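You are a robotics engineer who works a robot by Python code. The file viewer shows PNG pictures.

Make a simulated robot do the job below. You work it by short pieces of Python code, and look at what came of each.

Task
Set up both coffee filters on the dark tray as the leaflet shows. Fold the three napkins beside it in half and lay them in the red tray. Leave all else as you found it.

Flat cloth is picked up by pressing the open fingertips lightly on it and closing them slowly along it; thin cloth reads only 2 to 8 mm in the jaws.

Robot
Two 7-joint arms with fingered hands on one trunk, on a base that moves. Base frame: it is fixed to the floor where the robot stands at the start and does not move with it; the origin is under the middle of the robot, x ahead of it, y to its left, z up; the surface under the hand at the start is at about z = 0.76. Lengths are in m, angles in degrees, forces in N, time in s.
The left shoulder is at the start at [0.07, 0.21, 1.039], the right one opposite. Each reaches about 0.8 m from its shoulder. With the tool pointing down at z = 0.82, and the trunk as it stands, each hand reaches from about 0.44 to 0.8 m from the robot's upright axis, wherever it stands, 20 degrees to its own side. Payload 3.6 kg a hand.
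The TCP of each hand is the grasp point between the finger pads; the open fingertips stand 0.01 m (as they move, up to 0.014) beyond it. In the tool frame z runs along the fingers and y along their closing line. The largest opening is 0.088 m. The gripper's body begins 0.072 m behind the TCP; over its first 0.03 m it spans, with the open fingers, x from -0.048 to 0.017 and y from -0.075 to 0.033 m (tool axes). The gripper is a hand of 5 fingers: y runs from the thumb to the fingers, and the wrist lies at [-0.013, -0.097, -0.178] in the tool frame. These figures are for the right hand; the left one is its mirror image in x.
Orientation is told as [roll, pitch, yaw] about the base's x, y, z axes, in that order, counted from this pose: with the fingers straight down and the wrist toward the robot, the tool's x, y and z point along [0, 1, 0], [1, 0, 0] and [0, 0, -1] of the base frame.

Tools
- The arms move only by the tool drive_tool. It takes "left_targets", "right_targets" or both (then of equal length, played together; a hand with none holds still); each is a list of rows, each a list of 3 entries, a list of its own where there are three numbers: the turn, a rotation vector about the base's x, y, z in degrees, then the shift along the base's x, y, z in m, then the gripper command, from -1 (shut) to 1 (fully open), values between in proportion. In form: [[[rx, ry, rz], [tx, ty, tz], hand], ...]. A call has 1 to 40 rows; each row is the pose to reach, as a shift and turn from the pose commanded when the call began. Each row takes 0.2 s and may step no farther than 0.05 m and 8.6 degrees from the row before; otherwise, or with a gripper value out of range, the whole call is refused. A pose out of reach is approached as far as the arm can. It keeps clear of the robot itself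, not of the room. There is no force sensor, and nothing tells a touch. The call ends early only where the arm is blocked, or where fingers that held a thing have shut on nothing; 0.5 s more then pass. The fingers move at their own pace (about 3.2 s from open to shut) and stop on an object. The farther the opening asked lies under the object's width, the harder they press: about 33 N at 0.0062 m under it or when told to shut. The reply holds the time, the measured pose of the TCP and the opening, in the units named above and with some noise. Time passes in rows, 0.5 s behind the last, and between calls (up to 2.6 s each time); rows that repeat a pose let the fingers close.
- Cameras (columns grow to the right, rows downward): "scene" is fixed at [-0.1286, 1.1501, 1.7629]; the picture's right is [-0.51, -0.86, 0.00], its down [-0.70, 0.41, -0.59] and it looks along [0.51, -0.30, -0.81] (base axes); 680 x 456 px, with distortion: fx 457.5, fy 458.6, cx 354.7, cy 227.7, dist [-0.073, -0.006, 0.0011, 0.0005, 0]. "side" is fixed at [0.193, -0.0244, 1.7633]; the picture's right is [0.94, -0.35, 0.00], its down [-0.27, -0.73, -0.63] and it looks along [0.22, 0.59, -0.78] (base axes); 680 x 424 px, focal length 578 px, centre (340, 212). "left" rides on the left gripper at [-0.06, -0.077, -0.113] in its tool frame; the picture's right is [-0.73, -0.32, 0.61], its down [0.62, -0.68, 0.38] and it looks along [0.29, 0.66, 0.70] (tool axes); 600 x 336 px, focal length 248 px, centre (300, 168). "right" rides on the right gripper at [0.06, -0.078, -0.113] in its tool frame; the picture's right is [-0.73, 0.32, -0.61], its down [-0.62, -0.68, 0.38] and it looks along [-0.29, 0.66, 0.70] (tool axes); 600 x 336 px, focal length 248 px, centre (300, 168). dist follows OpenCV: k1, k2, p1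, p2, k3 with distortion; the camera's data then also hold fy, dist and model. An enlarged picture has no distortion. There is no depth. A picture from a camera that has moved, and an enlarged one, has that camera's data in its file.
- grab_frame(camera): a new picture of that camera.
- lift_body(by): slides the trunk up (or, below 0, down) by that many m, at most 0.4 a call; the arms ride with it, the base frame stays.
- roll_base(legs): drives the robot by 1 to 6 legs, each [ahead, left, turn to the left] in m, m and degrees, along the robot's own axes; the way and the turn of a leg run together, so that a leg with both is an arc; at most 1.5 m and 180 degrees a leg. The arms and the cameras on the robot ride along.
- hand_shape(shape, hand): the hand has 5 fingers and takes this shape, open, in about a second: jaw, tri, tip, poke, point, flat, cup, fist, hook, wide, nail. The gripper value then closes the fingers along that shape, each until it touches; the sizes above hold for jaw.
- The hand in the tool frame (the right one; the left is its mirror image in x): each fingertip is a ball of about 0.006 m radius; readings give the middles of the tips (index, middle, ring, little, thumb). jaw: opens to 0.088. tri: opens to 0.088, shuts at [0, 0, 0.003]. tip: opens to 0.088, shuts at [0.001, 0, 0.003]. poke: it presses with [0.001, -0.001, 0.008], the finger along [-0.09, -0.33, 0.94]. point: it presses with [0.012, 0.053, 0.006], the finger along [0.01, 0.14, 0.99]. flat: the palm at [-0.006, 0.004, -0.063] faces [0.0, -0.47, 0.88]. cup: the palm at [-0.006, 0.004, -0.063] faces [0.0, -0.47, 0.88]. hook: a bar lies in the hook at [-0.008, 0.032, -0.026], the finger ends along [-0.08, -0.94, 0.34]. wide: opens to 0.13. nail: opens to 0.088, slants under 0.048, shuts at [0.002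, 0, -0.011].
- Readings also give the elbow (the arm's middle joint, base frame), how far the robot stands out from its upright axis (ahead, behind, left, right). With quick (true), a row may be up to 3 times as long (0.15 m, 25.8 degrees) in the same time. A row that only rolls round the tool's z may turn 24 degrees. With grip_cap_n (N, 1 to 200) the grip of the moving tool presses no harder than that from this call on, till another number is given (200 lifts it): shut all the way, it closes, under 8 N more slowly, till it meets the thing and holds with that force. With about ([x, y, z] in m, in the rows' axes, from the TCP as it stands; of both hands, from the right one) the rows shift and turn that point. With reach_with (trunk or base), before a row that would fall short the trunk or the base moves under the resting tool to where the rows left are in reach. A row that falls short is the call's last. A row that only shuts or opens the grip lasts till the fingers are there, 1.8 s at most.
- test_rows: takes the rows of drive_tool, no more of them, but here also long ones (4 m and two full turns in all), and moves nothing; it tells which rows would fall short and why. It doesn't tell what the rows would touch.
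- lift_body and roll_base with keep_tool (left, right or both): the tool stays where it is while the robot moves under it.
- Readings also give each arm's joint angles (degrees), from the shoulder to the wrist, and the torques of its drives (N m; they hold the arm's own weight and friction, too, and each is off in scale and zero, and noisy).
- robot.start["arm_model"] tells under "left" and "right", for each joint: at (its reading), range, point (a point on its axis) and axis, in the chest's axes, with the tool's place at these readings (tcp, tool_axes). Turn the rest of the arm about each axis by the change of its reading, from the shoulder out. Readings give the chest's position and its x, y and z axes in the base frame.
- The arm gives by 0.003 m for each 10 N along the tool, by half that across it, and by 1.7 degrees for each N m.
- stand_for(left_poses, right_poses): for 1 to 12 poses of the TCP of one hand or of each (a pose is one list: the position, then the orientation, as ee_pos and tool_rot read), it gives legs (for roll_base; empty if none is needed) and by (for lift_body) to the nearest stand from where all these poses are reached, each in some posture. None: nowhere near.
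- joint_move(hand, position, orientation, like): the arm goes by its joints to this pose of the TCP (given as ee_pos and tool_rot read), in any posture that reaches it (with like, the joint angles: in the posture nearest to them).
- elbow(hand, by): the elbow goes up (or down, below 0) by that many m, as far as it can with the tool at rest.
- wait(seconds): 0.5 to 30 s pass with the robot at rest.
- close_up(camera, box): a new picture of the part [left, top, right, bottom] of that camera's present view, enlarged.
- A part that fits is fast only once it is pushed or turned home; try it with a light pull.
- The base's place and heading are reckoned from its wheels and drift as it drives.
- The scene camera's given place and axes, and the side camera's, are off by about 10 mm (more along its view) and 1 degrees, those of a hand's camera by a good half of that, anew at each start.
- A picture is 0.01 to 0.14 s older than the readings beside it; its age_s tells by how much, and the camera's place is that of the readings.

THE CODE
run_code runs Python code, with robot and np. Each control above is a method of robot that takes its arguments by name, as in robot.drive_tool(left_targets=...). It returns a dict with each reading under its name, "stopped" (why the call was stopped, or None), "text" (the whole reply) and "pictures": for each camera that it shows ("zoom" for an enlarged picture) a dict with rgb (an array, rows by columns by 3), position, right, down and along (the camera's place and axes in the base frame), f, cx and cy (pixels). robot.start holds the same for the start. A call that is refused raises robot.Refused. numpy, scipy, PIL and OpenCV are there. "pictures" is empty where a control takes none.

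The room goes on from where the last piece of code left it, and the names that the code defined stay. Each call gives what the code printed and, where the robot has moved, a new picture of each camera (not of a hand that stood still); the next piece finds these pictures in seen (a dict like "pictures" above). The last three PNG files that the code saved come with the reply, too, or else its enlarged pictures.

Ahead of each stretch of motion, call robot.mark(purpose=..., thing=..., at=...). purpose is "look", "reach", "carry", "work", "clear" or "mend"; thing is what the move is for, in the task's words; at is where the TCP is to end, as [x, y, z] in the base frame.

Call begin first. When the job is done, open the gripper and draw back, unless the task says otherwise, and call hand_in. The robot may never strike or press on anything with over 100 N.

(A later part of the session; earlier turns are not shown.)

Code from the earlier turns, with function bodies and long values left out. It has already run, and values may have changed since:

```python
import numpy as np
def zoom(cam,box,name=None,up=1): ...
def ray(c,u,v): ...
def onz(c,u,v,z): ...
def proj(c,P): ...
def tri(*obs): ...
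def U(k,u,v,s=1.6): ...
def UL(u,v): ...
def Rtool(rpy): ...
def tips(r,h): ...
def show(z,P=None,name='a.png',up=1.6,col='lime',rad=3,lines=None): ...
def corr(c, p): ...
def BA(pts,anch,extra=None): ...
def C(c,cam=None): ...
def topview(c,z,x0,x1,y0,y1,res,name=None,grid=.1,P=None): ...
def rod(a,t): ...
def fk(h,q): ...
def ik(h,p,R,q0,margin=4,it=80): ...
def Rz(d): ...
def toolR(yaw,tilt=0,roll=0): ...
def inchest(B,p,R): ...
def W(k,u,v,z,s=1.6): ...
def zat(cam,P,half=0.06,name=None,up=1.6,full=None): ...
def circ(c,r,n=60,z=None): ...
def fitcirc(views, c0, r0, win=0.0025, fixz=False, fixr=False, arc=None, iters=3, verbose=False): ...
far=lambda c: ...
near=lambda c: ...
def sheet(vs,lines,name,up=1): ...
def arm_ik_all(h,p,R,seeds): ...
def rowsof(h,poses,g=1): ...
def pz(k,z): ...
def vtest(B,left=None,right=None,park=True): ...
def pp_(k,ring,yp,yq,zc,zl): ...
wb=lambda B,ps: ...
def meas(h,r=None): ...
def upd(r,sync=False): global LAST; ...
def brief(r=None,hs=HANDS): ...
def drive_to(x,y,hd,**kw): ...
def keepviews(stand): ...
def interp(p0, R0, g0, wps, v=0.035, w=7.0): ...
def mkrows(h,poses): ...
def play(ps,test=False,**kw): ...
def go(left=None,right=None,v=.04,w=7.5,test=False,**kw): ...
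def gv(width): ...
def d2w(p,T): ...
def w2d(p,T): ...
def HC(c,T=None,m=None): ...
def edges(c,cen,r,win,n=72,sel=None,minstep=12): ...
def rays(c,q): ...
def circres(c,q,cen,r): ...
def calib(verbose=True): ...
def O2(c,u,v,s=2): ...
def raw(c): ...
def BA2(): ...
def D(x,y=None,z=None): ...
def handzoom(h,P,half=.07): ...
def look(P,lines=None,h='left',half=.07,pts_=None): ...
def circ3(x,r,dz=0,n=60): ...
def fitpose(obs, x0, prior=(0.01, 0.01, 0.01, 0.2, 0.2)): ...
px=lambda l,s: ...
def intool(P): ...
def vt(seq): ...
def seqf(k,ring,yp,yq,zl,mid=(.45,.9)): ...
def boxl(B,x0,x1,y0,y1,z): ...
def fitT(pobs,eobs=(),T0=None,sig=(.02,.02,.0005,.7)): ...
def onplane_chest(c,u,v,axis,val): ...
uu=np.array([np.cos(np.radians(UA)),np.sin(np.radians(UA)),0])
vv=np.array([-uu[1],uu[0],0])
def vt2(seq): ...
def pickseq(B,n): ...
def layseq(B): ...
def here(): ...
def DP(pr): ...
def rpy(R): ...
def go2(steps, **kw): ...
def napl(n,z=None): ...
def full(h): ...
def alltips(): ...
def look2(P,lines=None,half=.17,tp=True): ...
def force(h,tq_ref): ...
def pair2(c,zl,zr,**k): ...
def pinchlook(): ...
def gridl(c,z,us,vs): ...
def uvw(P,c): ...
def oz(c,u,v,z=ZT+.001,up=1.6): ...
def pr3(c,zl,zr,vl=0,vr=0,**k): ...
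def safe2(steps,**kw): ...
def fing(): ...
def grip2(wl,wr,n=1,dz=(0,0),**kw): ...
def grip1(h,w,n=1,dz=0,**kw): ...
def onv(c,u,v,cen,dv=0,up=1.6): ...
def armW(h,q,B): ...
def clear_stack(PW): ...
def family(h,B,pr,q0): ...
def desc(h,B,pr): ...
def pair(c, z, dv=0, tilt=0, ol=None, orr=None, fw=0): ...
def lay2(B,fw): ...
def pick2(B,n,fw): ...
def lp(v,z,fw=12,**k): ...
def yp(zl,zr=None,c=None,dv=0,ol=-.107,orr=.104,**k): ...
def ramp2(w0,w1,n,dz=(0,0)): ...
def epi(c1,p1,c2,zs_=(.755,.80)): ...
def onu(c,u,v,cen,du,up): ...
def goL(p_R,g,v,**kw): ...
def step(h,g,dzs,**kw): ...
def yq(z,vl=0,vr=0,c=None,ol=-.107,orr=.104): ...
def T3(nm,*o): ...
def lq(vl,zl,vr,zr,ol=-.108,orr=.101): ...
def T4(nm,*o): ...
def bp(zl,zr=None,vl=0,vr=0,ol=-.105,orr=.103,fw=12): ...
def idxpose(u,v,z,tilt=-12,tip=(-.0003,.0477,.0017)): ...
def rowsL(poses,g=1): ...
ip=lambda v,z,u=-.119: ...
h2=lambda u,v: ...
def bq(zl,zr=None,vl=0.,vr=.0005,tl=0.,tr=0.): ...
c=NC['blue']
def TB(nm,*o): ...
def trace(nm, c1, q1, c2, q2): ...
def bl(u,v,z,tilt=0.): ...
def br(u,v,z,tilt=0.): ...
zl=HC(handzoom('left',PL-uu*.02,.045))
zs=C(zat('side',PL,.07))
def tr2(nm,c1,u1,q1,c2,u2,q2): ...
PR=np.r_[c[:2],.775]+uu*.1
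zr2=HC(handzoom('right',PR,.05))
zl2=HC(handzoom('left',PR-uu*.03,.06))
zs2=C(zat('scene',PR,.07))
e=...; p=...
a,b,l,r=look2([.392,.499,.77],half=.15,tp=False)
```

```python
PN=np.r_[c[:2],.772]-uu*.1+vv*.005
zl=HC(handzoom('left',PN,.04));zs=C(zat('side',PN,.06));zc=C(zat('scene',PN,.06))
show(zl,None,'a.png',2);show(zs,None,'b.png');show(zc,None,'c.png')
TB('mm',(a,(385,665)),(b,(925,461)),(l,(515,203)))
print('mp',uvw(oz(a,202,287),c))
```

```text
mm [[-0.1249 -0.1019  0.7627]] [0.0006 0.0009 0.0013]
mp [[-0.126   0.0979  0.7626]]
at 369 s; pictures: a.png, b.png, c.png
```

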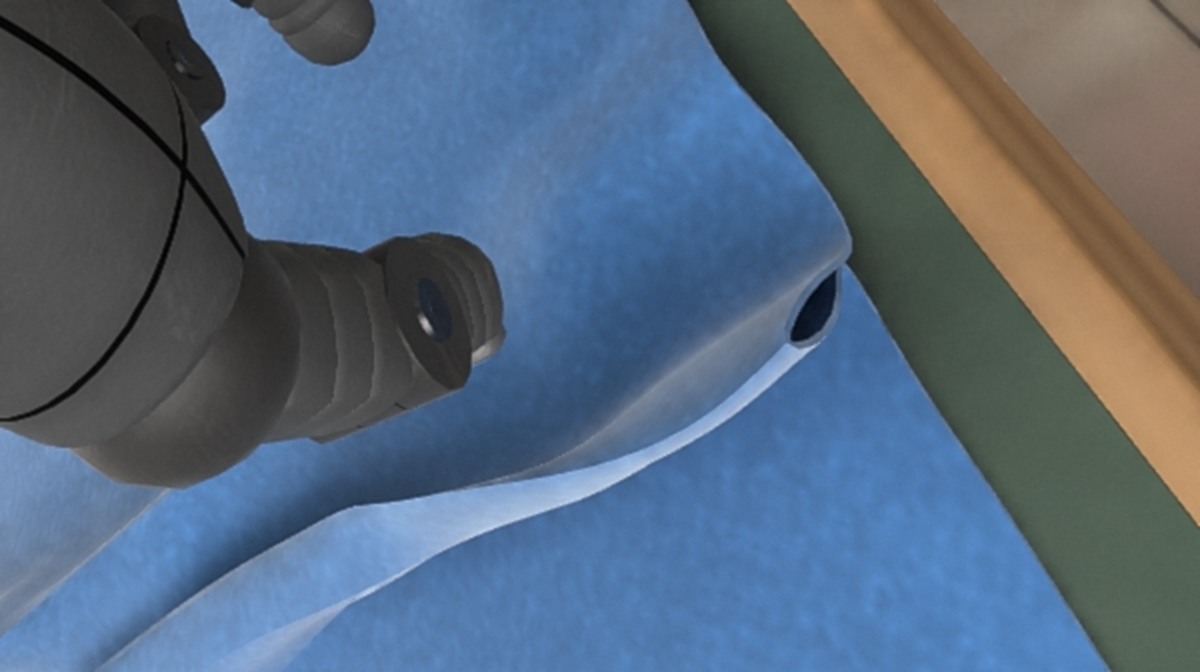

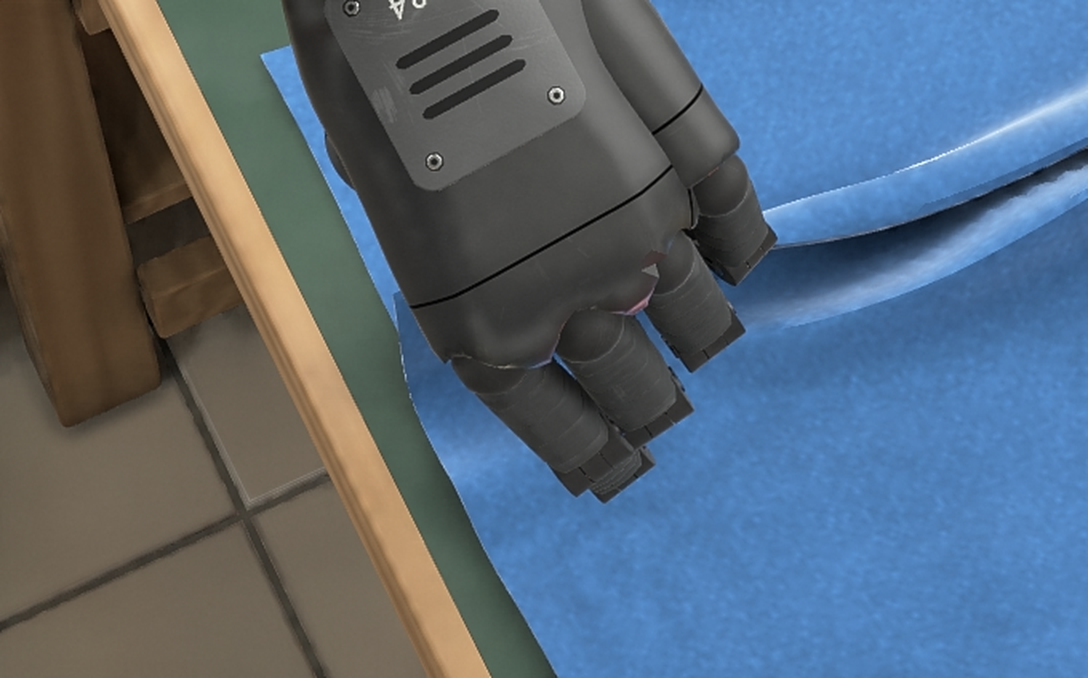

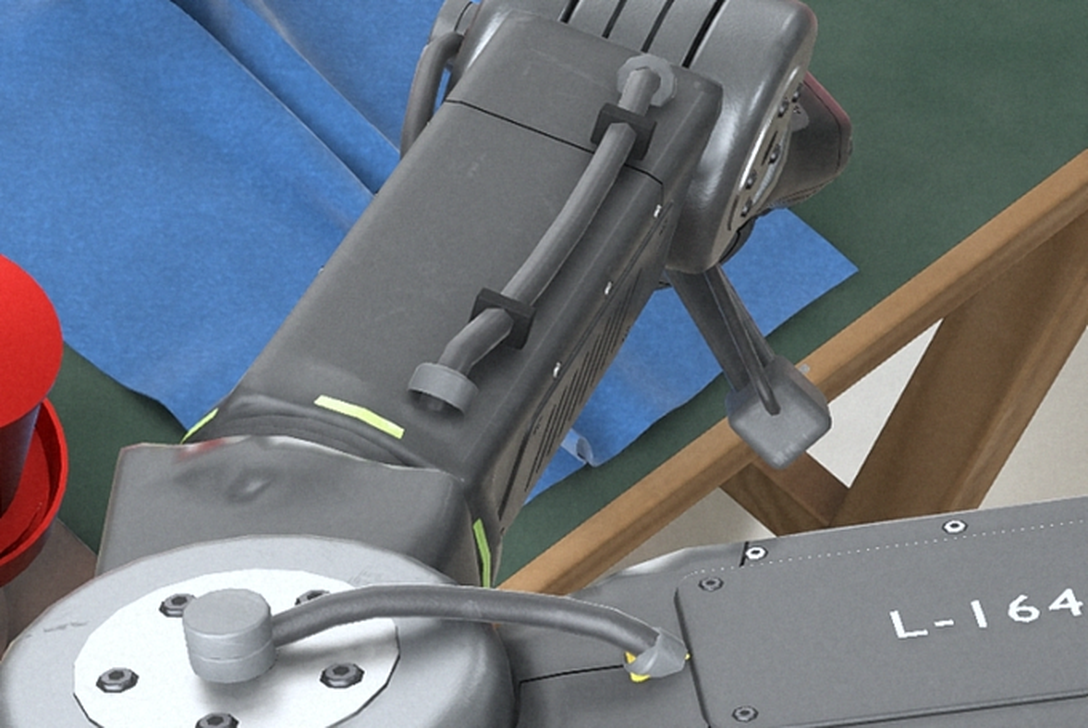

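```python
tr2('edge',zl,2,[(690,2),(720,62),(760,108),(790,140),(825,190),(850,240)],zs,1.6,[(520,610),(470,525),(445,475),(425,435),(411,402),(402,360),(398,320),(398,295)])
tr2('edge/scene',zl,2,[(690,2),(720,62),(760,108),(790,140),(825,190),(850,240)],zc,1.6,[(780,325),(722,372),(680,405),(640,435),(600,465)])
p,e=tri((zl,*px((800,345),2)),(zc,*px((572,437),1.6)));print('loop top',uvw(p,c),e)
for z in(.766,.77,.774): print(z,uvw(np.array([oz(zl,u,v,z,2) for u,v in[(660,50),(580,120),(510,200),(510,260),(165,492),(0,630)]]),c))
print(uvw(np.array([oz(zs,u,v,.77) for u,v in[(445,462),(490,448),(750,335),(850,305)]]),c))
zr=HC(handzoom('right',np.r_[c[:2],.772]+uu*.04,.07));show(zr,None,'a.png',2)
```

```text
edge (690, 2) [[-0.1263 -0.0303  0.7554]] [0. 0.]
edge (720, 62) [[-0.1286 -0.0163  0.7637]] [0. 0.]
edge (760, 108) [[-0.1283 -0.0098  0.7606]] [0. 0.]
edge (790, 140) [[-0.128  -0.0057  0.7575]] [0. 0.]
edge (825, 190) [[-0.1282  0.0017  0.7576]] [0. 0.]
edge (850, 240) [[-0.1284  0.0088  0.7603]] [0. 0.]
edge/scene (690, 2) [[-0.1192 -0.0411  0.7374]] [0.0001 0.0001]
edge/scene (720, 62) [[-0.1254 -0.0204  0.7559]] [0. 0.]
edge/scene (760, 108) [[-0.1229 -0.0163  0.7471]] [0. 0.]
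edge/scene (790, 140) [[-0.1196 -0.0151  0.7359]] [0. 0.]
edge/scene (825, 190) [[-0.1233 -0.0029  0.746 ]] [0.0003 0.0003]
edge/scene (850, 240) [[-0.1293  0.0099  0.7642]] [0.0006 0.0006]
loop top [[-0.1232  0.0193  0.7776]] [0.0013588525084436923, 0.0013588525084438545]
0.766 [[-0.1236 -0.0218  0.766 ]
 [-0.1085 -0.0221  0.766 ]
 [-0.0928 -0.0203  0.766 ]
 [-0.0885 -0.0136  0.766 ]
 [-0.003  -0.0231  0.766 ]
 [ 0.0568 -0.0252  0.766 ]]
0.77 [[-0.1254 -0.0195  0.77  ]
 [-0.1107 -0.0198  0.77  ]
 [-0.0955 -0.018   0.77  ]
 [-0.0914 -0.0115  0.77  ]
 [-0.0083 -0.0207  0.77  ]
 [ 0.0497 -0.0228  0.77  ]]
0.774 [[-0.1272 -0.0171  0.774 ]
 [-0.113  -0.0174  0.774 ]
 [-0.0982 -0.0157  0.774 ]
 [-0.0942 -0.0094  0.774 ]
 [-0.0137 -0.0184  0.774 ]
 [ 0.0425 -0.0204  0.774 ]]
[[-0.1285 -0.0088  0.77  ]
 [-0.1194 -0.01    0.77  ]
 [-0.0632 -0.0102  0.77  ]
 [-0.0425 -0.013   0.77  ]]
at 369 s; pictures: a.png
```

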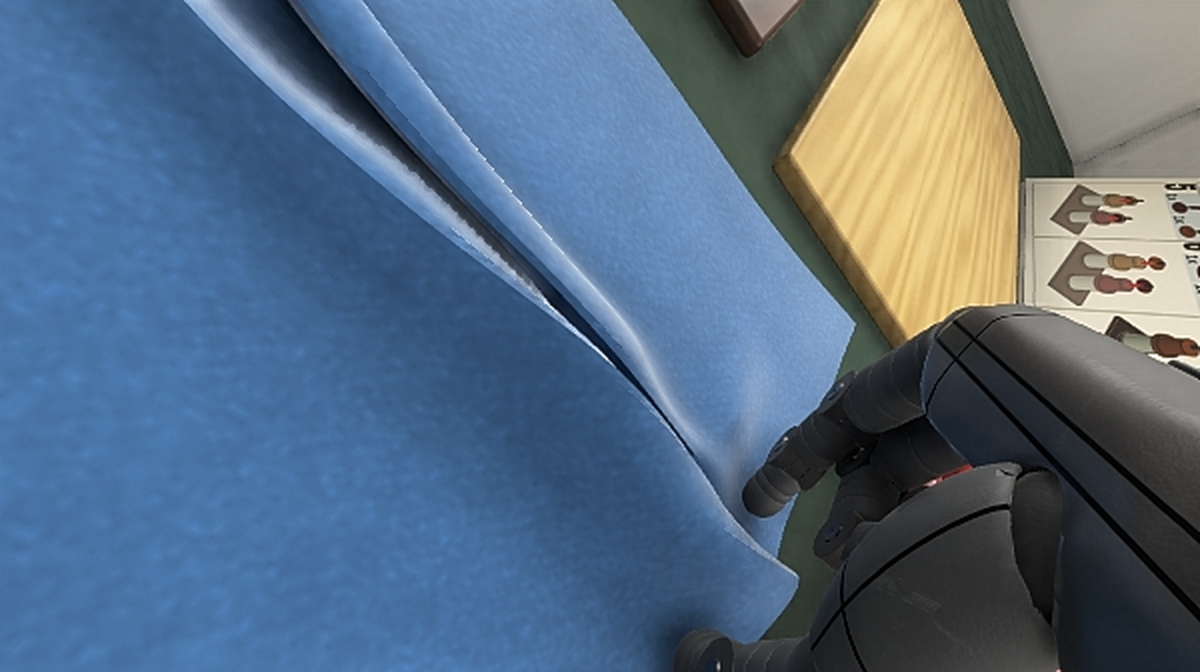

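```python
PM=np.r_[c[:2],.775]+uu*.04
zs=C(zat('side',PM,.055));zc=C(zat('scene',PM,.055));zr=HC(handzoom('right',PM,.04));
L=[np.array([np.r_[c[:2],.777]+uu*u+vv*v for v in(-.03,.03)]) for u in(0,.02,.04,.06,.08)]+[np.array([np.r_[c[:2],.777]+uu*u+vv*v for u in(-.01,.09)]) for v in(-.02,0,.02)]
show(zs,None,'a.png',lines=L);show(zc,None,'b.png',lines=L);show(zr,None,'c.png',2,lines=L)
print('edges',uvw(np.array([oz(a,u,v) for u,v in [(662,72),(600,112),(540,141),(470,172),(400,205),(500,617),(600,585),(680,550),(750,503),(815,458)]]),c))
```

```text
edges [[ 0.1178  0.1112  0.7626]
 [ 0.0802  0.1036  0.7626]
 [ 0.0471  0.1014  0.7626]
 [ 0.0098  0.1002  0.7626]
 [-0.0272  0.0981  0.7626]
 [-0.0731 -0.1041  0.7626]
 [-0.0294 -0.1099  0.7626]
 [ 0.0081 -0.1109  0.7626]
 [ 0.0451 -0.1051  0.7626]
 [ 0.0807 -0.0991  0.7626]]
at 369 s; pictures: a.png, b.png, c.png
```

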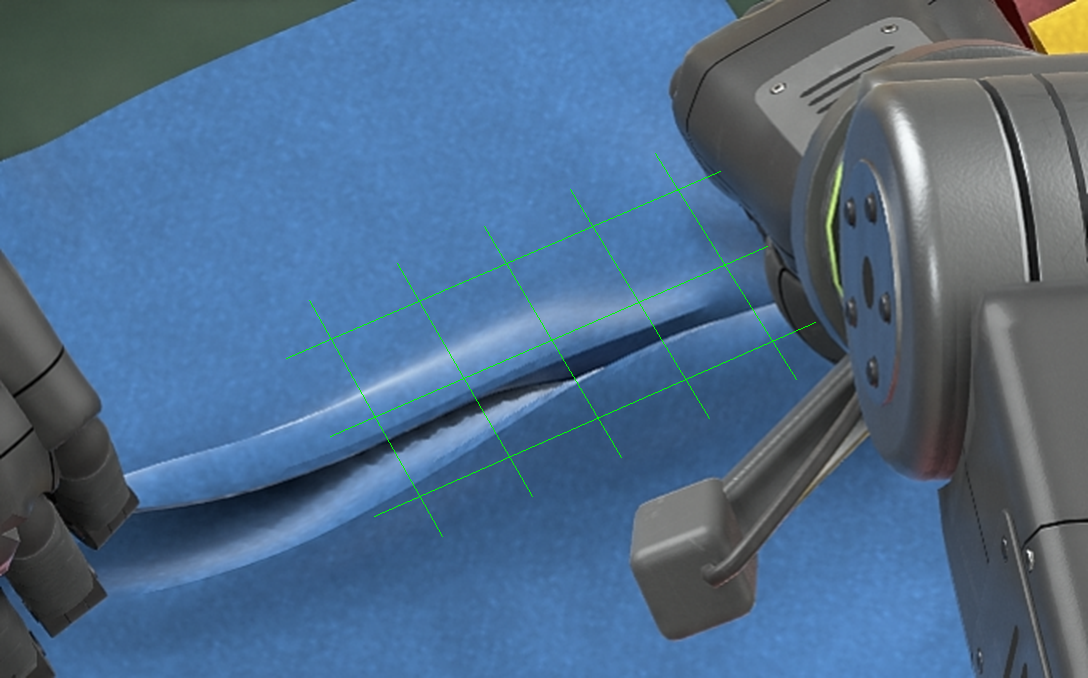

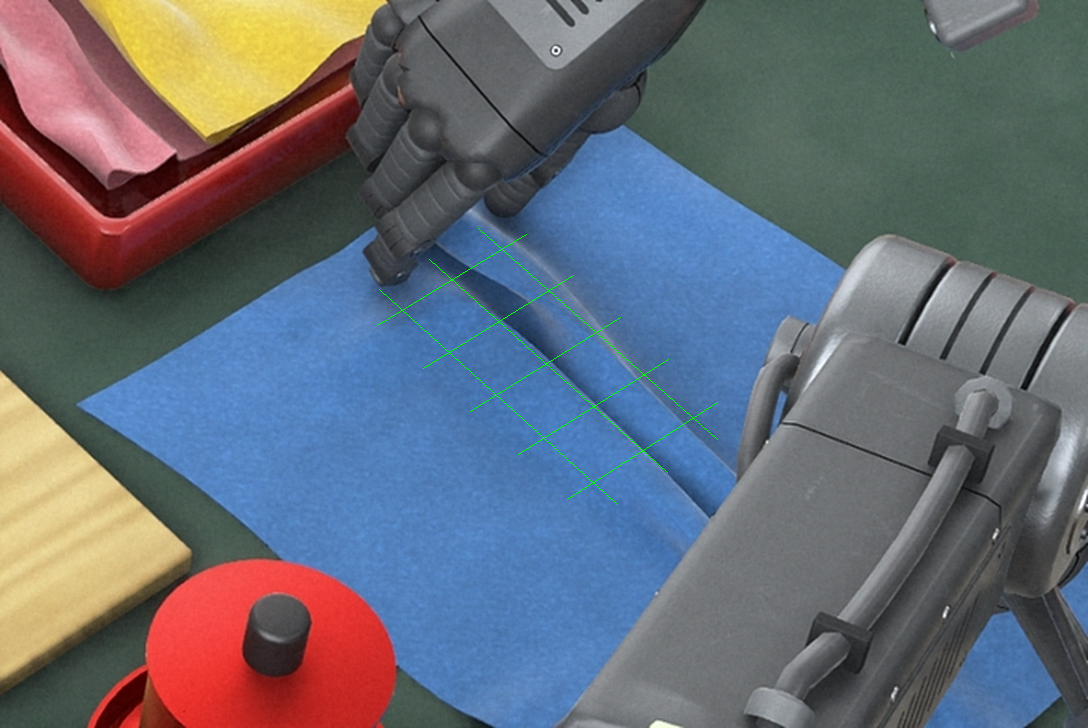

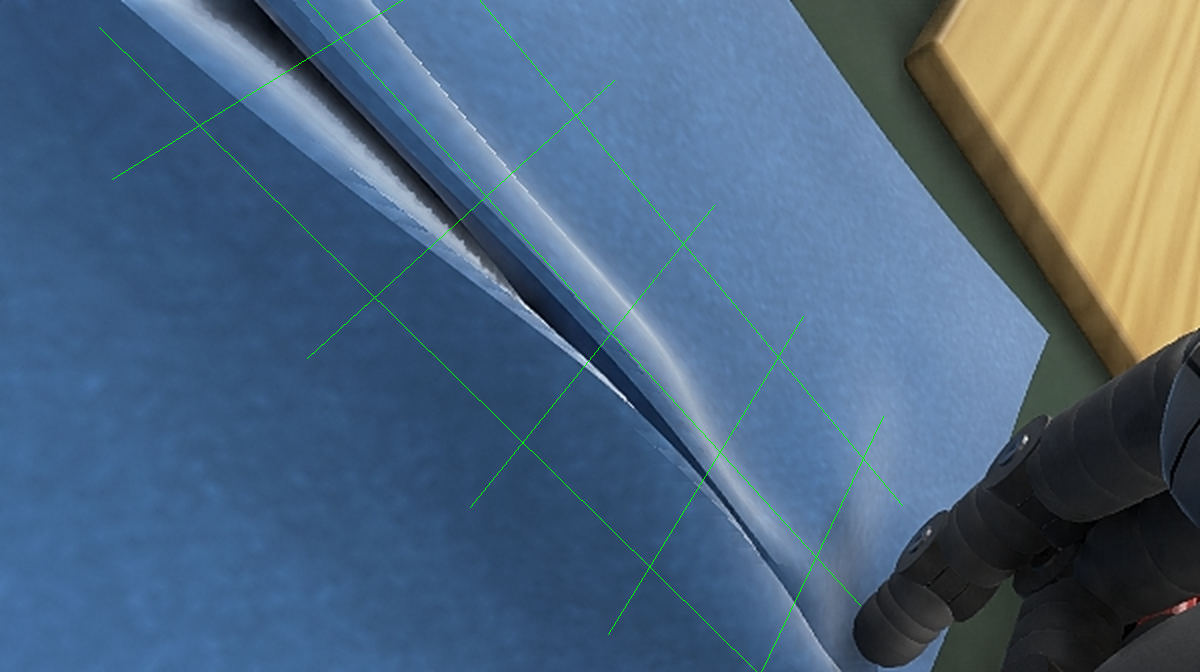

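```python
robot.mark(purpose='reach',thing='blue napkin',at=[float(x) for x in DP(bl(-.103,.008,.7712))[0]])
safe2([((bl(-.103,.004,.795,-.5),br(.099,-.015,.787)),(gv(.034),gv(.034)),.016),((bl(-.103,.008,.783,-1),br(.085,-.010,.798)),(gv(.034),gv(.03)),.016),((bl(-.103,.008,.7712,-1),br(.052,-.001,.798)),(gv(.034),gv(.026)),.012)])
robot.mark(purpose='work',thing='blue napkin',at=[float(x) for x in DP(bl(-.103,.012,.80))[0]])
grip1('left',0,grip_cap_n=8)
go(left=[(*DP(bl(-.103,.010,.783)),-1,.008),(*DP(bl(-.103,.012,.802)),-1,.01)])
fing();print('tips',uvw(alltips()[[0,4,5,9]],c))
a,b,l,r=look2([.392,.499,.77],half=.15,tp=False)
```

```text
t 373.3 stopped None
left z 0.7714 w 0.0 idx [-0.0013  0.0069  0.0052] mid [ 0.0067 -0.0034 -0.0452] th [ 0.0015 -0.0046  0.0034] F [-1.6  1.   1.8]
right z 0.798 w 0.0265 idx [0.0004 0.0193 0.0032] mid [-0.0072 -0.0016 -0.0406] th [-0.0001 -0.0207  0.0034] F [-0.9 -0.7  0.9]
left z 0.8017 w 0.0 idx [-0.0013  0.0069  0.0052] mid [ 0.0075 -0.0024 -0.0482] th [ 0.0015 -0.0046  0.0034] F [-1.4  0.6 -0.4]
right z 0.798 w 0.0265 idx [0.0004 0.0193 0.0032] mid [-0.0072 -0.0016 -0.0406] th [-0.0001 -0.0207  0.0034] F [-0.6 -0.9  1.1]
tips [[-0.1034  0.0048  0.7966]
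 [-0.1011  0.0163  0.799 ]
 [ 0.0518  0.0173  0.7951]
 [ 0.0524 -0.0227  0.795 ]]
at 378 s; pictures: scene, right, left, side, a.png, b.png, c.png
```

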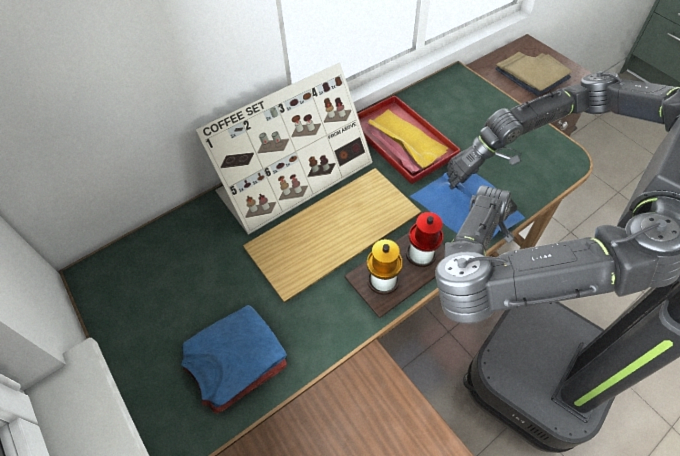

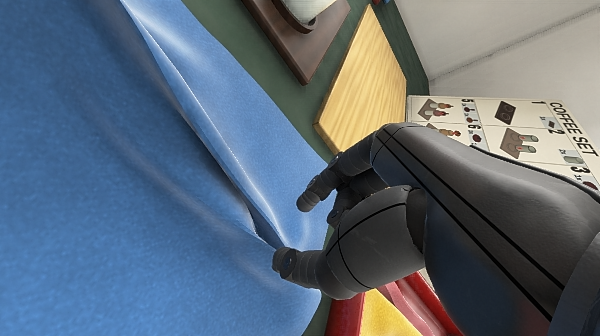

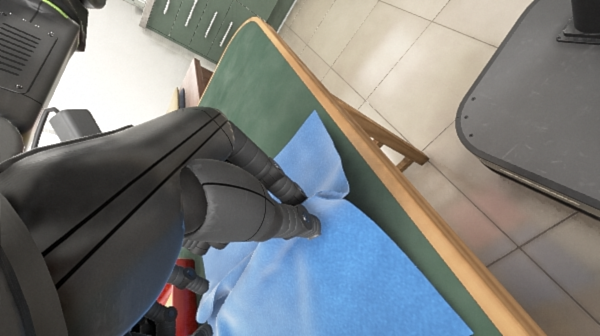

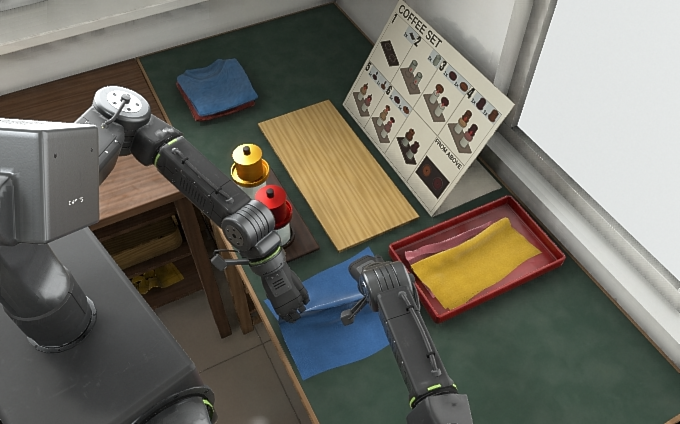

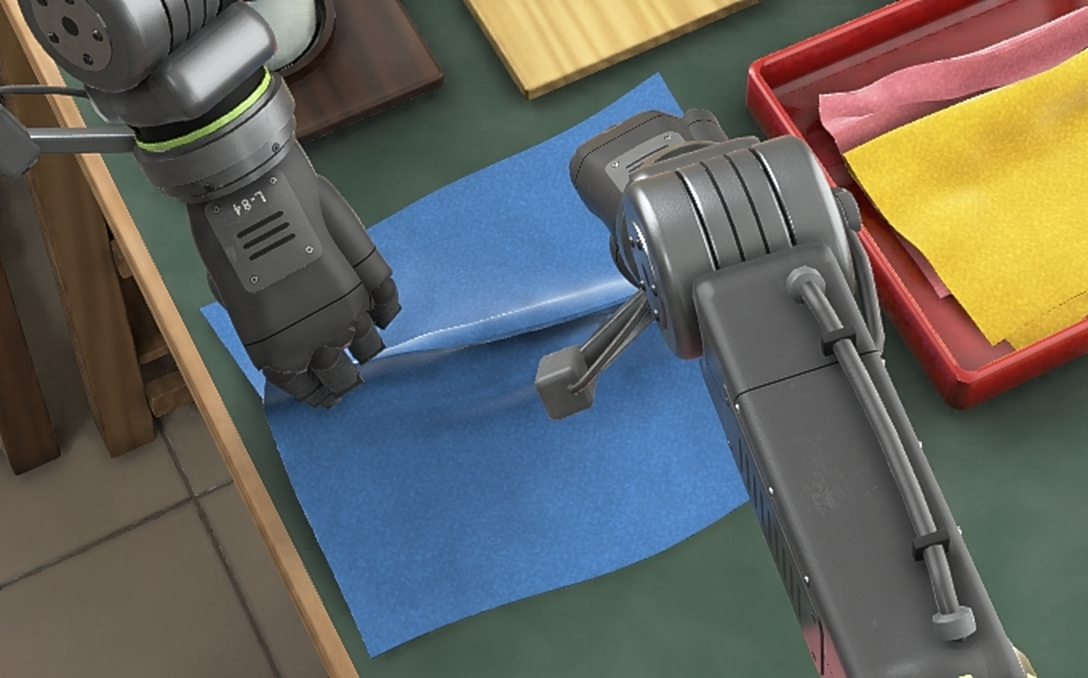

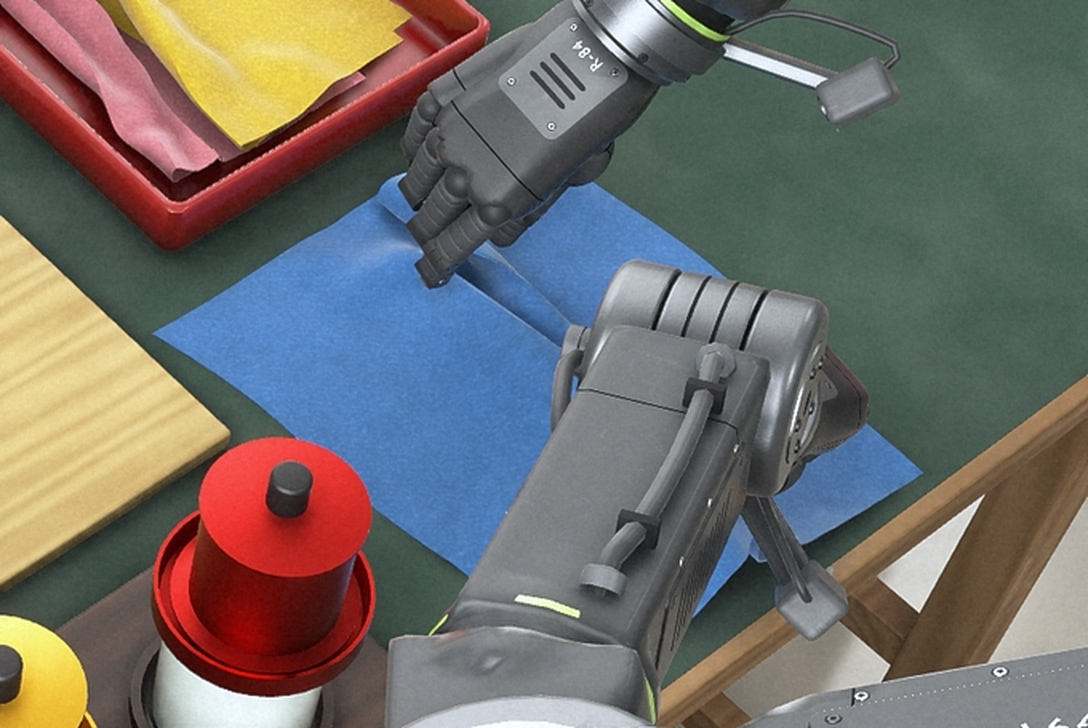

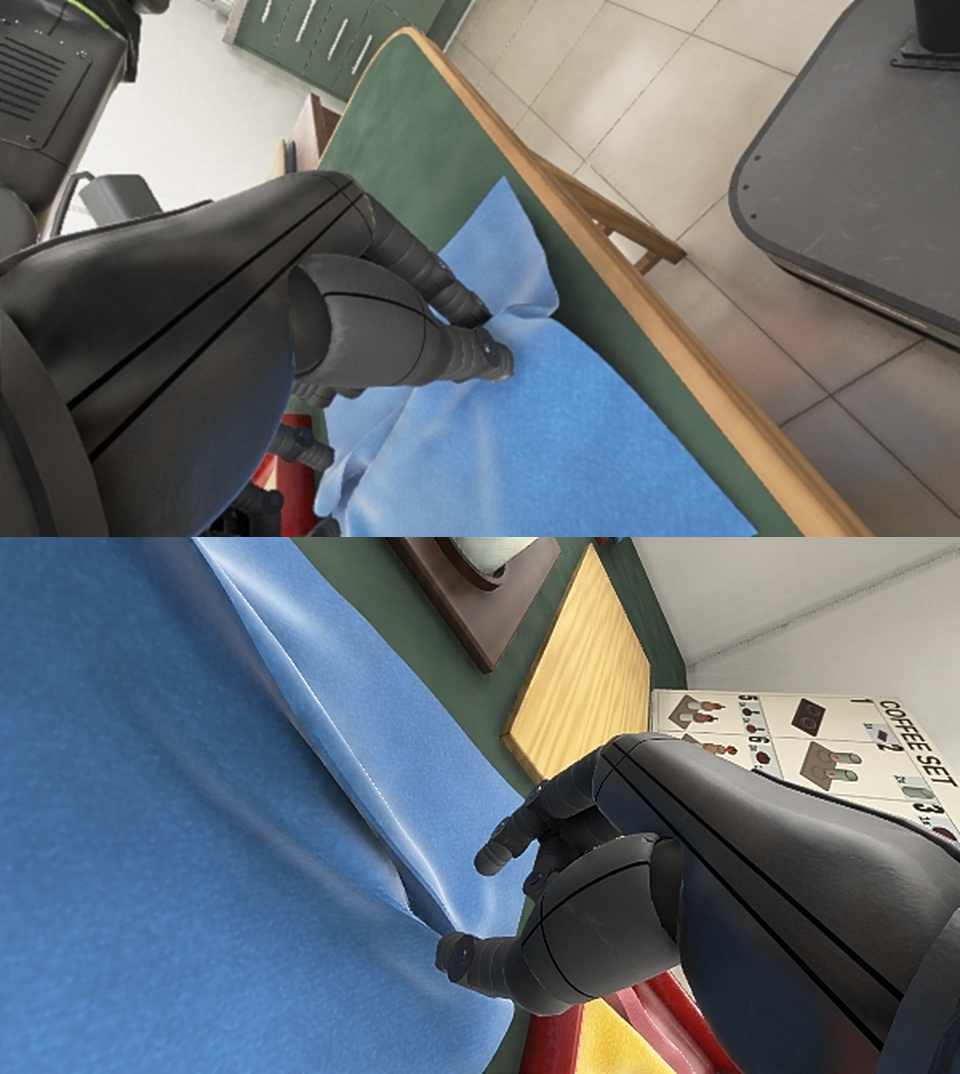

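```python
mm=TB('mm',(a,(371,657)),(b,(923,472)),(l,(504,177)))
mp=TB('mp',(a,(201,308)),(l,(757,533)))
PLp=alltips()[[0,4]].mean(0);print(np.linalg.norm(mm-PLp),np.linalg.norm(mp-PLp))
PM=np.r_[c[:2],.775]+uu*.07
zc=C(zat('scene',PM,.055));zr=HC(handzoom('right',PM,.05));zl=HC(handzoom('left',PM,.06))
L=[np.array([np.r_[c[:2],.777]+uu*u+vv*v for v in(-.03,.03)]) for u in(.02,.04,.06,.08,.1)]+[np.array([np.r_[c[:2],.777]+uu*u+vv*v for u in(.01,.11)]) for v in(-.02,0,.02)]
show(zl,None,'a.png',2,lines=L);show(zc,None,'b.png',lines=L);show(zr,None,'c.png',2,lines=L)
```

```text
mm [[-0.1284 -0.0963  0.7628]] [0.0003 0.0006 0.0009]
mp [[-0.1315  0.0875  0.762 ]] [0.0013 0.0013]
0.11545613886199298 0.08970659027498332
at 383 s; pictures: a.png, b.png, c.png
```

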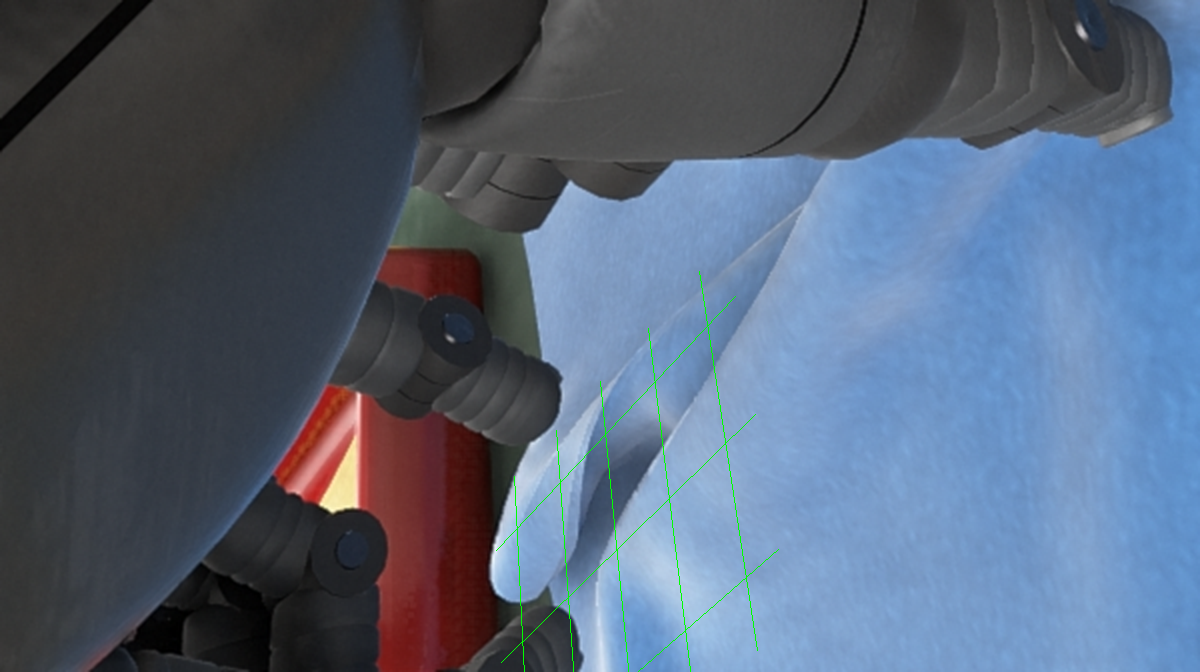

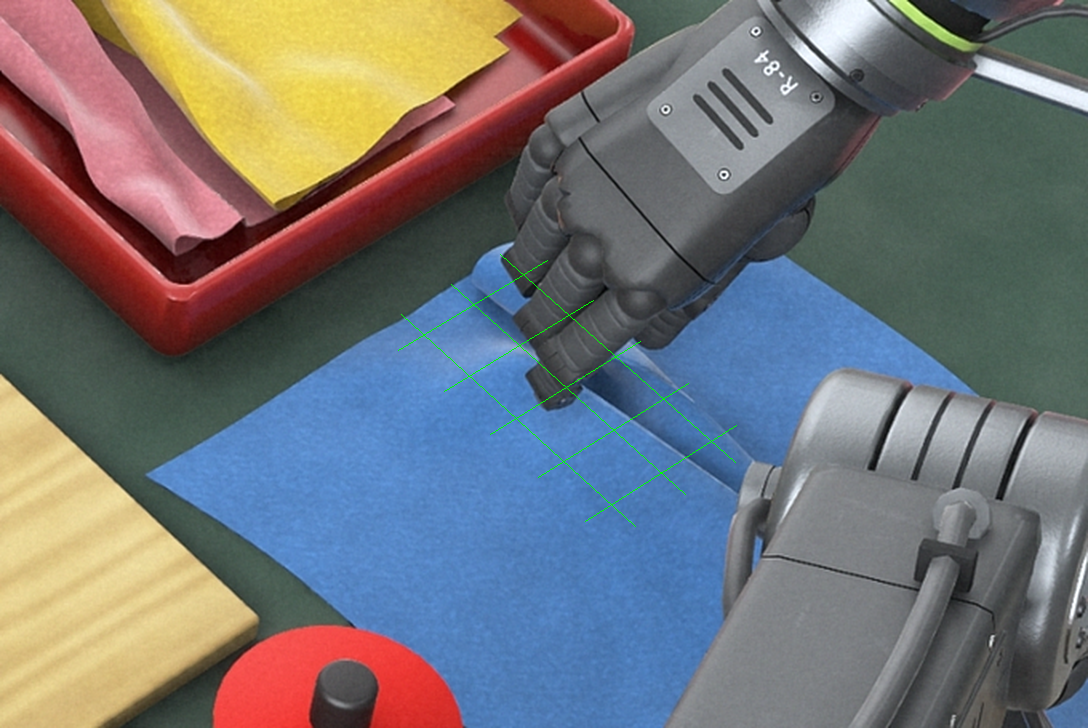

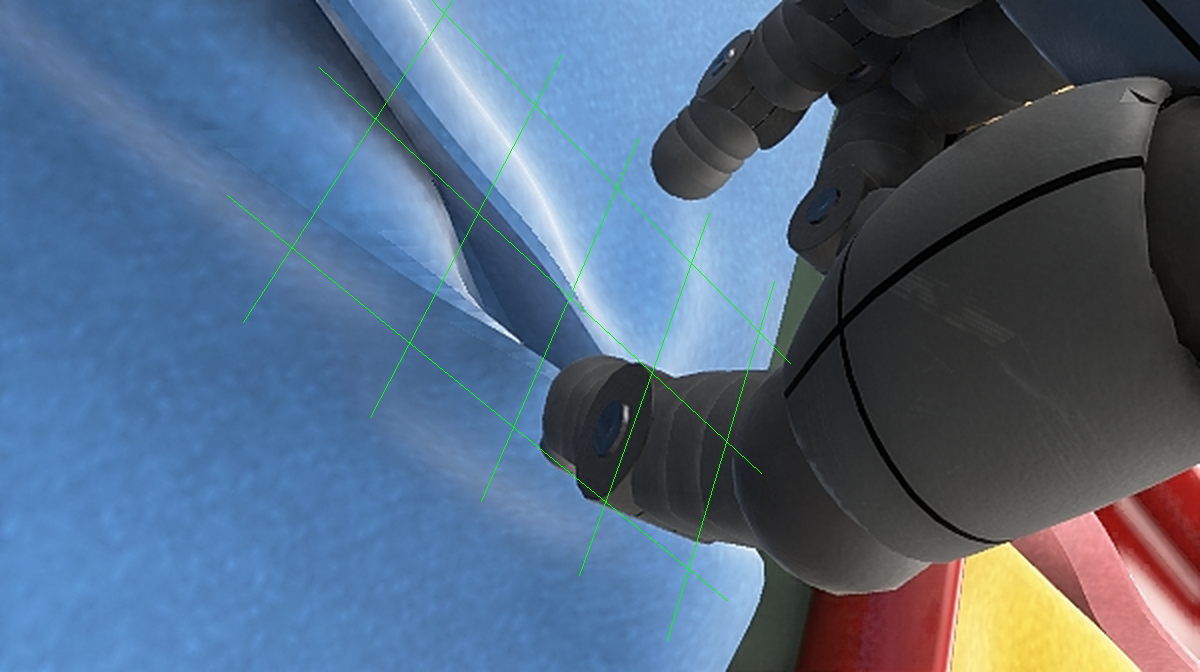

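```python
robot.mark(purpose='work',thing='blue napkin',at=[float(x) for x in DP(bl(-.100,.016,.832))[0]])
safe2([((bl(-.100,.016,.832),br(.066,.001,.802)),(-1,gv(.026)),.011)])
fing();print('tips',uvw(alltips()[[0,4,5,9]],c))
PM=np.r_[c[:2],.775]+uu*.07
zc=C(zat('scene',PM,.08));zr=HC(handzoom('right',PM,.06));zl=HC(handzoom('left',PM,.06))
L=[np.array([np.r_[c[:2],.777]+uu*u+vv*v for v in(-.03,.03)]) for u in(.02,.04,.06,.08,.1)]+[np.array([np.r_[c[:2],.777]+uu*u+vv*v for u in(.01,.11)]) for v in(-.02,0,.02)]
show(zl,None,'a.png',2,lines=L);show(zc,None,'b.png',lines=L);show(zr,None,'c.png',2,lines=L)
```

```text
left z 0.8315 w 0.0 idx [-0.0013  0.0069  0.0052] mid [ 0.0075 -0.0024 -0.0482] th [ 0.0015 -0.0046  0.0034] F [-3.1  3.8  1.7]
right z 0.8014 w 0.0265 idx [0.0004 0.0193 0.0032] mid [-0.0072 -0.0016 -0.0406] th [-0.0001 -0.0207  0.0034] F [-3.  -1.8  1.9]
tips [[-0.1005  0.0086  0.8264]
 [-0.0981  0.0201  0.8288]
 [ 0.0662  0.0197  0.7985]
 [ 0.0668 -0.0203  0.7984]]
at 388 s; pictures: scene, right, left, side, a.png, b.png, c.png
```

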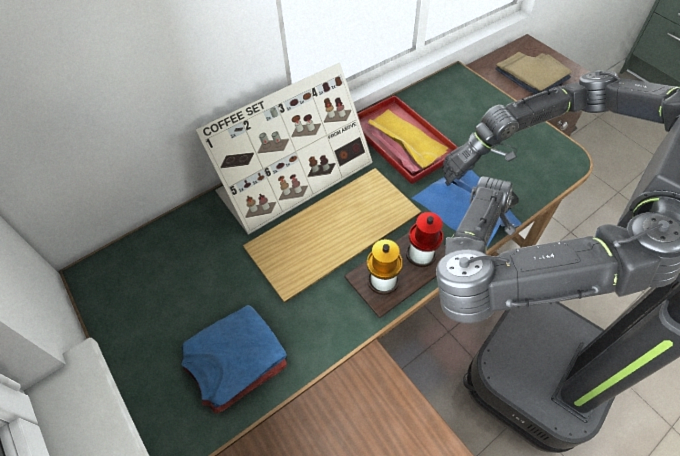

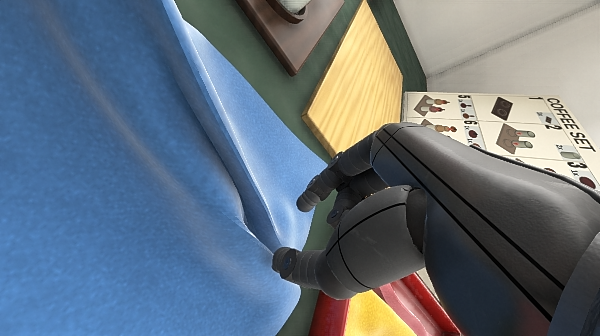

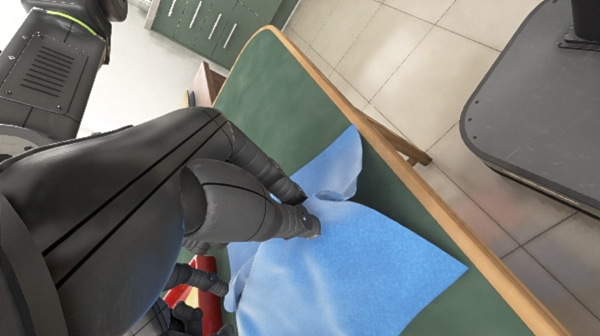

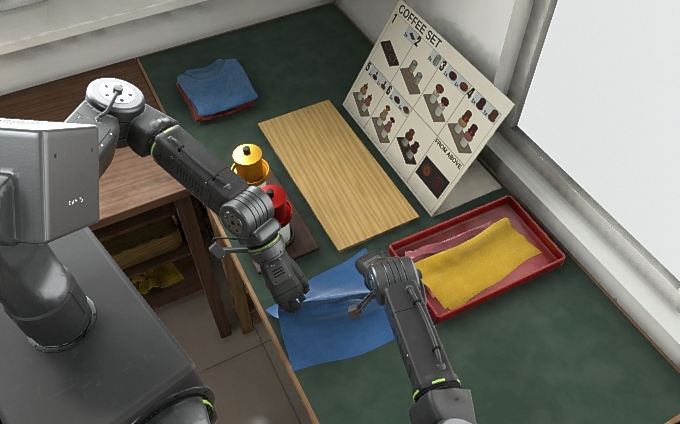

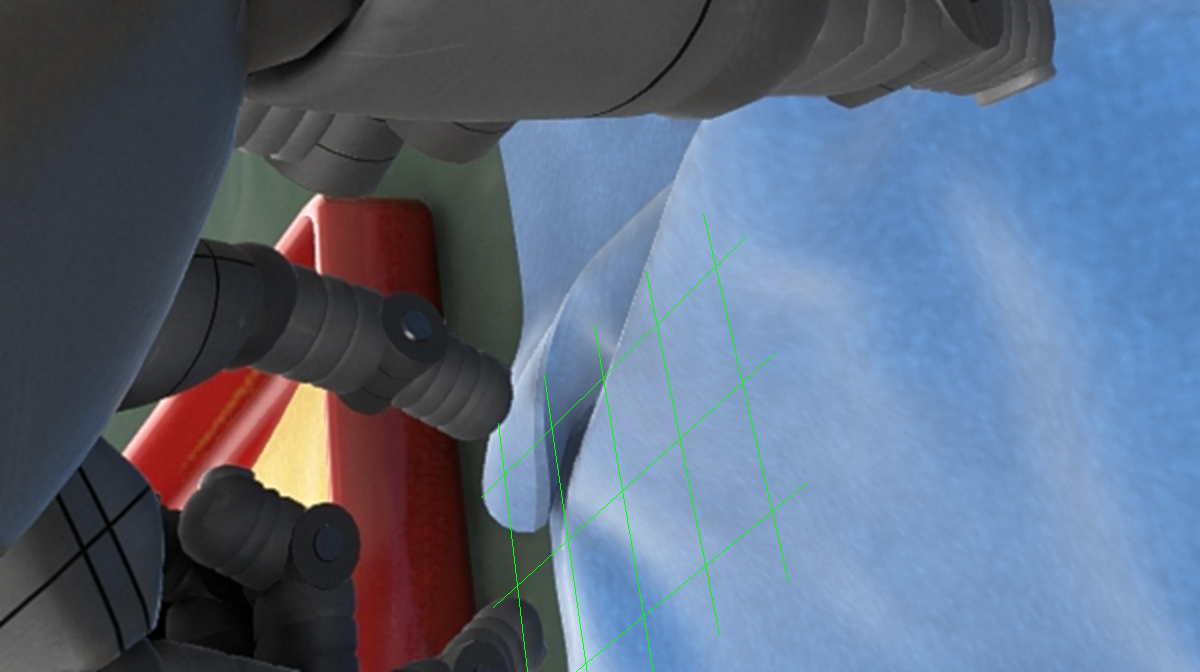

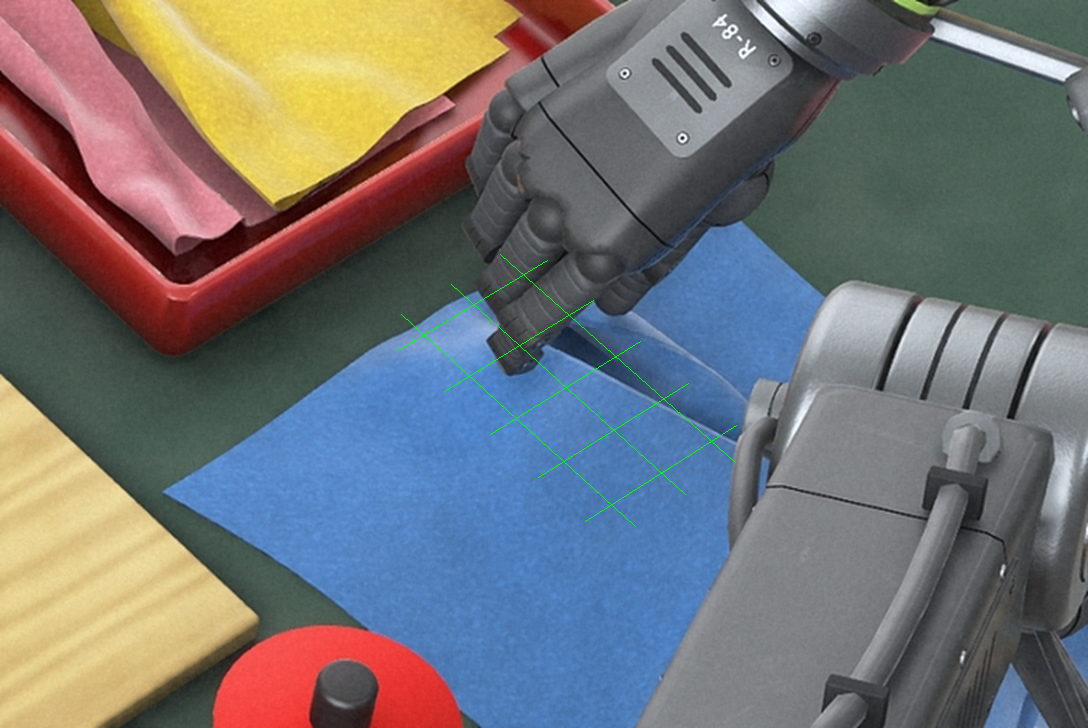

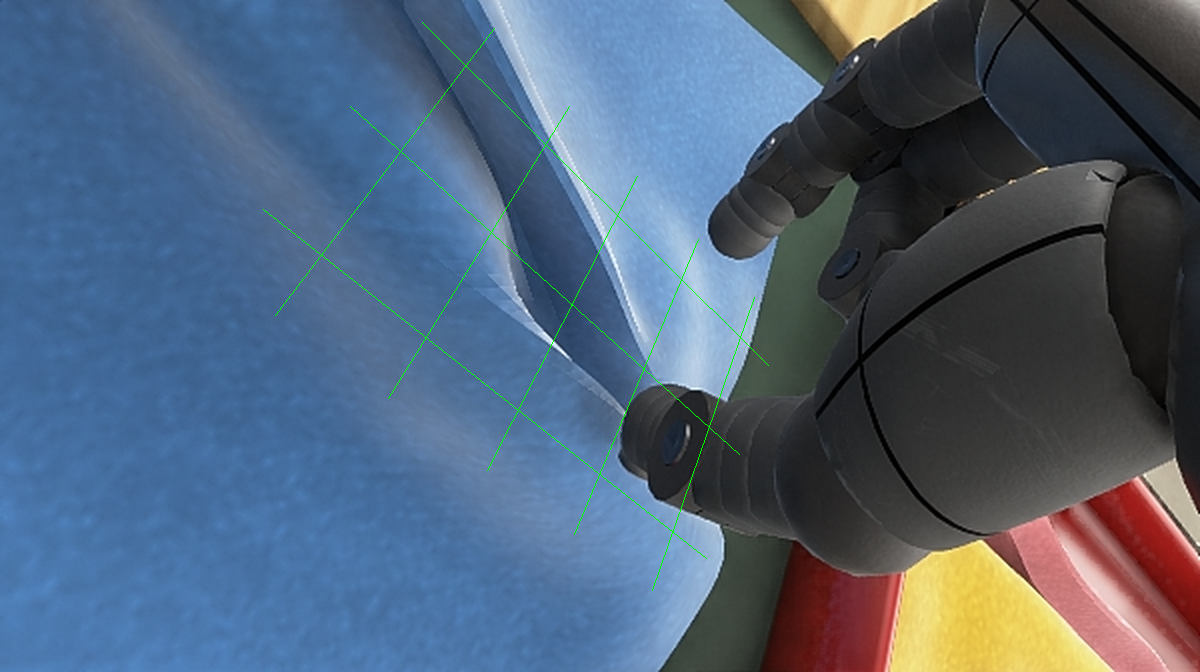

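```python
q=[(492,10),(545,130),(585,200),(612,270),(635,330),(655,378)]
tr2('2nd/scene',zr,2,q,zc,1.6,[(735,445),(650,403),(590,372),(545,347),(500,330)])
tr2('2nd/left',zr,2,q,zl,2,[(700,122),(660,230),(620,335),(585,430),(565,490),(552,540)])
q=[(520,305),(570,360),(622,410)]
tr2('main/scene',zr,2,q,zc,1.6,[(750,400),(690,355),(640,325),(590,300)])
tr2('main/left',zr,2,q,zl,2,[(670,185),(600,250),(560,310),(545,370),(545,450)])
print('far edge',uvw(np.array([oz(zc,u,v) for u,v in[(163,491),(260,427),(360,357),(742,222)]]),c),uvw(np.array([oz(zr,u,v,up=2) for u,v in[(775,240),(755,330),(728,398),(722,545),(690,630),(662,668)]]),c))
```

```text
2nd/scene (492, 10) [[0.0084 0.0041 0.8112]] [0. 0.]
2nd/scene (545, 130) [[0.0272 0.003  0.8028]] [0.0001 0.0001]
2nd/scene (585, 200) [[0.0409 0.0027 0.7978]] [0. 0.]
2nd/scene (612, 270) [[0.0548 0.0012 0.7914]] [0.0001 0.0001]
2nd/scene (635, 330) [[ 0.0684 -0.0004  0.7853]] [0. 0.]
2nd/scene (655, 378) [[ 0.0817 -0.0008  0.7787]] [0. 0.]
2nd/left (492, 10) [[0.0087 0.0049 0.8104]] [0.0001 0.0001]
2nd/left (545, 130) [[0.0271 0.003  0.8027]] [0.0001 0.0001]
2nd/left (585, 200) [[0.0411 0.003  0.7974]] [0. 0.]
2nd/left (612, 270) [[0.0551 0.0013 0.7912]] [0. 0.]
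2nd/left (635, 330) [[ 0.0687 -0.0001  0.7849]] [0. 0.]
2nd/left (655, 378) [[ 0.0813 -0.0011  0.7792]] [0. 0.]
main/scene (520, 305) [[ 0.038  -0.0189  0.8014]] [0.0001 0.0001]
main/scene (570, 360) [[ 0.0508 -0.0187  0.7984]] [0.0001 0.0001]
main/scene (622, 410) [[ 0.0653 -0.0177  0.7949]] [0. 0.]
main/left (520, 305) [[ 0.0395 -0.0175  0.7985]] [0.0001 0.0001]
main/left (570, 360) [[ 0.0548 -0.0155  0.7921]] [0.0001 0.0001]
main/left (622, 410) [[ 0.0729 -0.0127  0.7839]] [0.0007 0.0007]
far edge [[ 0.1085  0.1122  0.7626]
 [ 0.1101  0.0733  0.7626]
 [ 0.1129  0.0312  0.7626]
 [ 0.0841 -0.0996  0.7626]] [[ 0.1134  0.0592  0.7626]
 [ 0.1169  0.035   0.7626]
 [ 0.1158  0.0166  0.7626]
 [ 0.1278 -0.01    0.7626]
 [ 0.1264 -0.0271  0.7626]
 [ 0.1223 -0.0353  0.7626]]
at 388 s; pictures: none, as the robot has not moved
```

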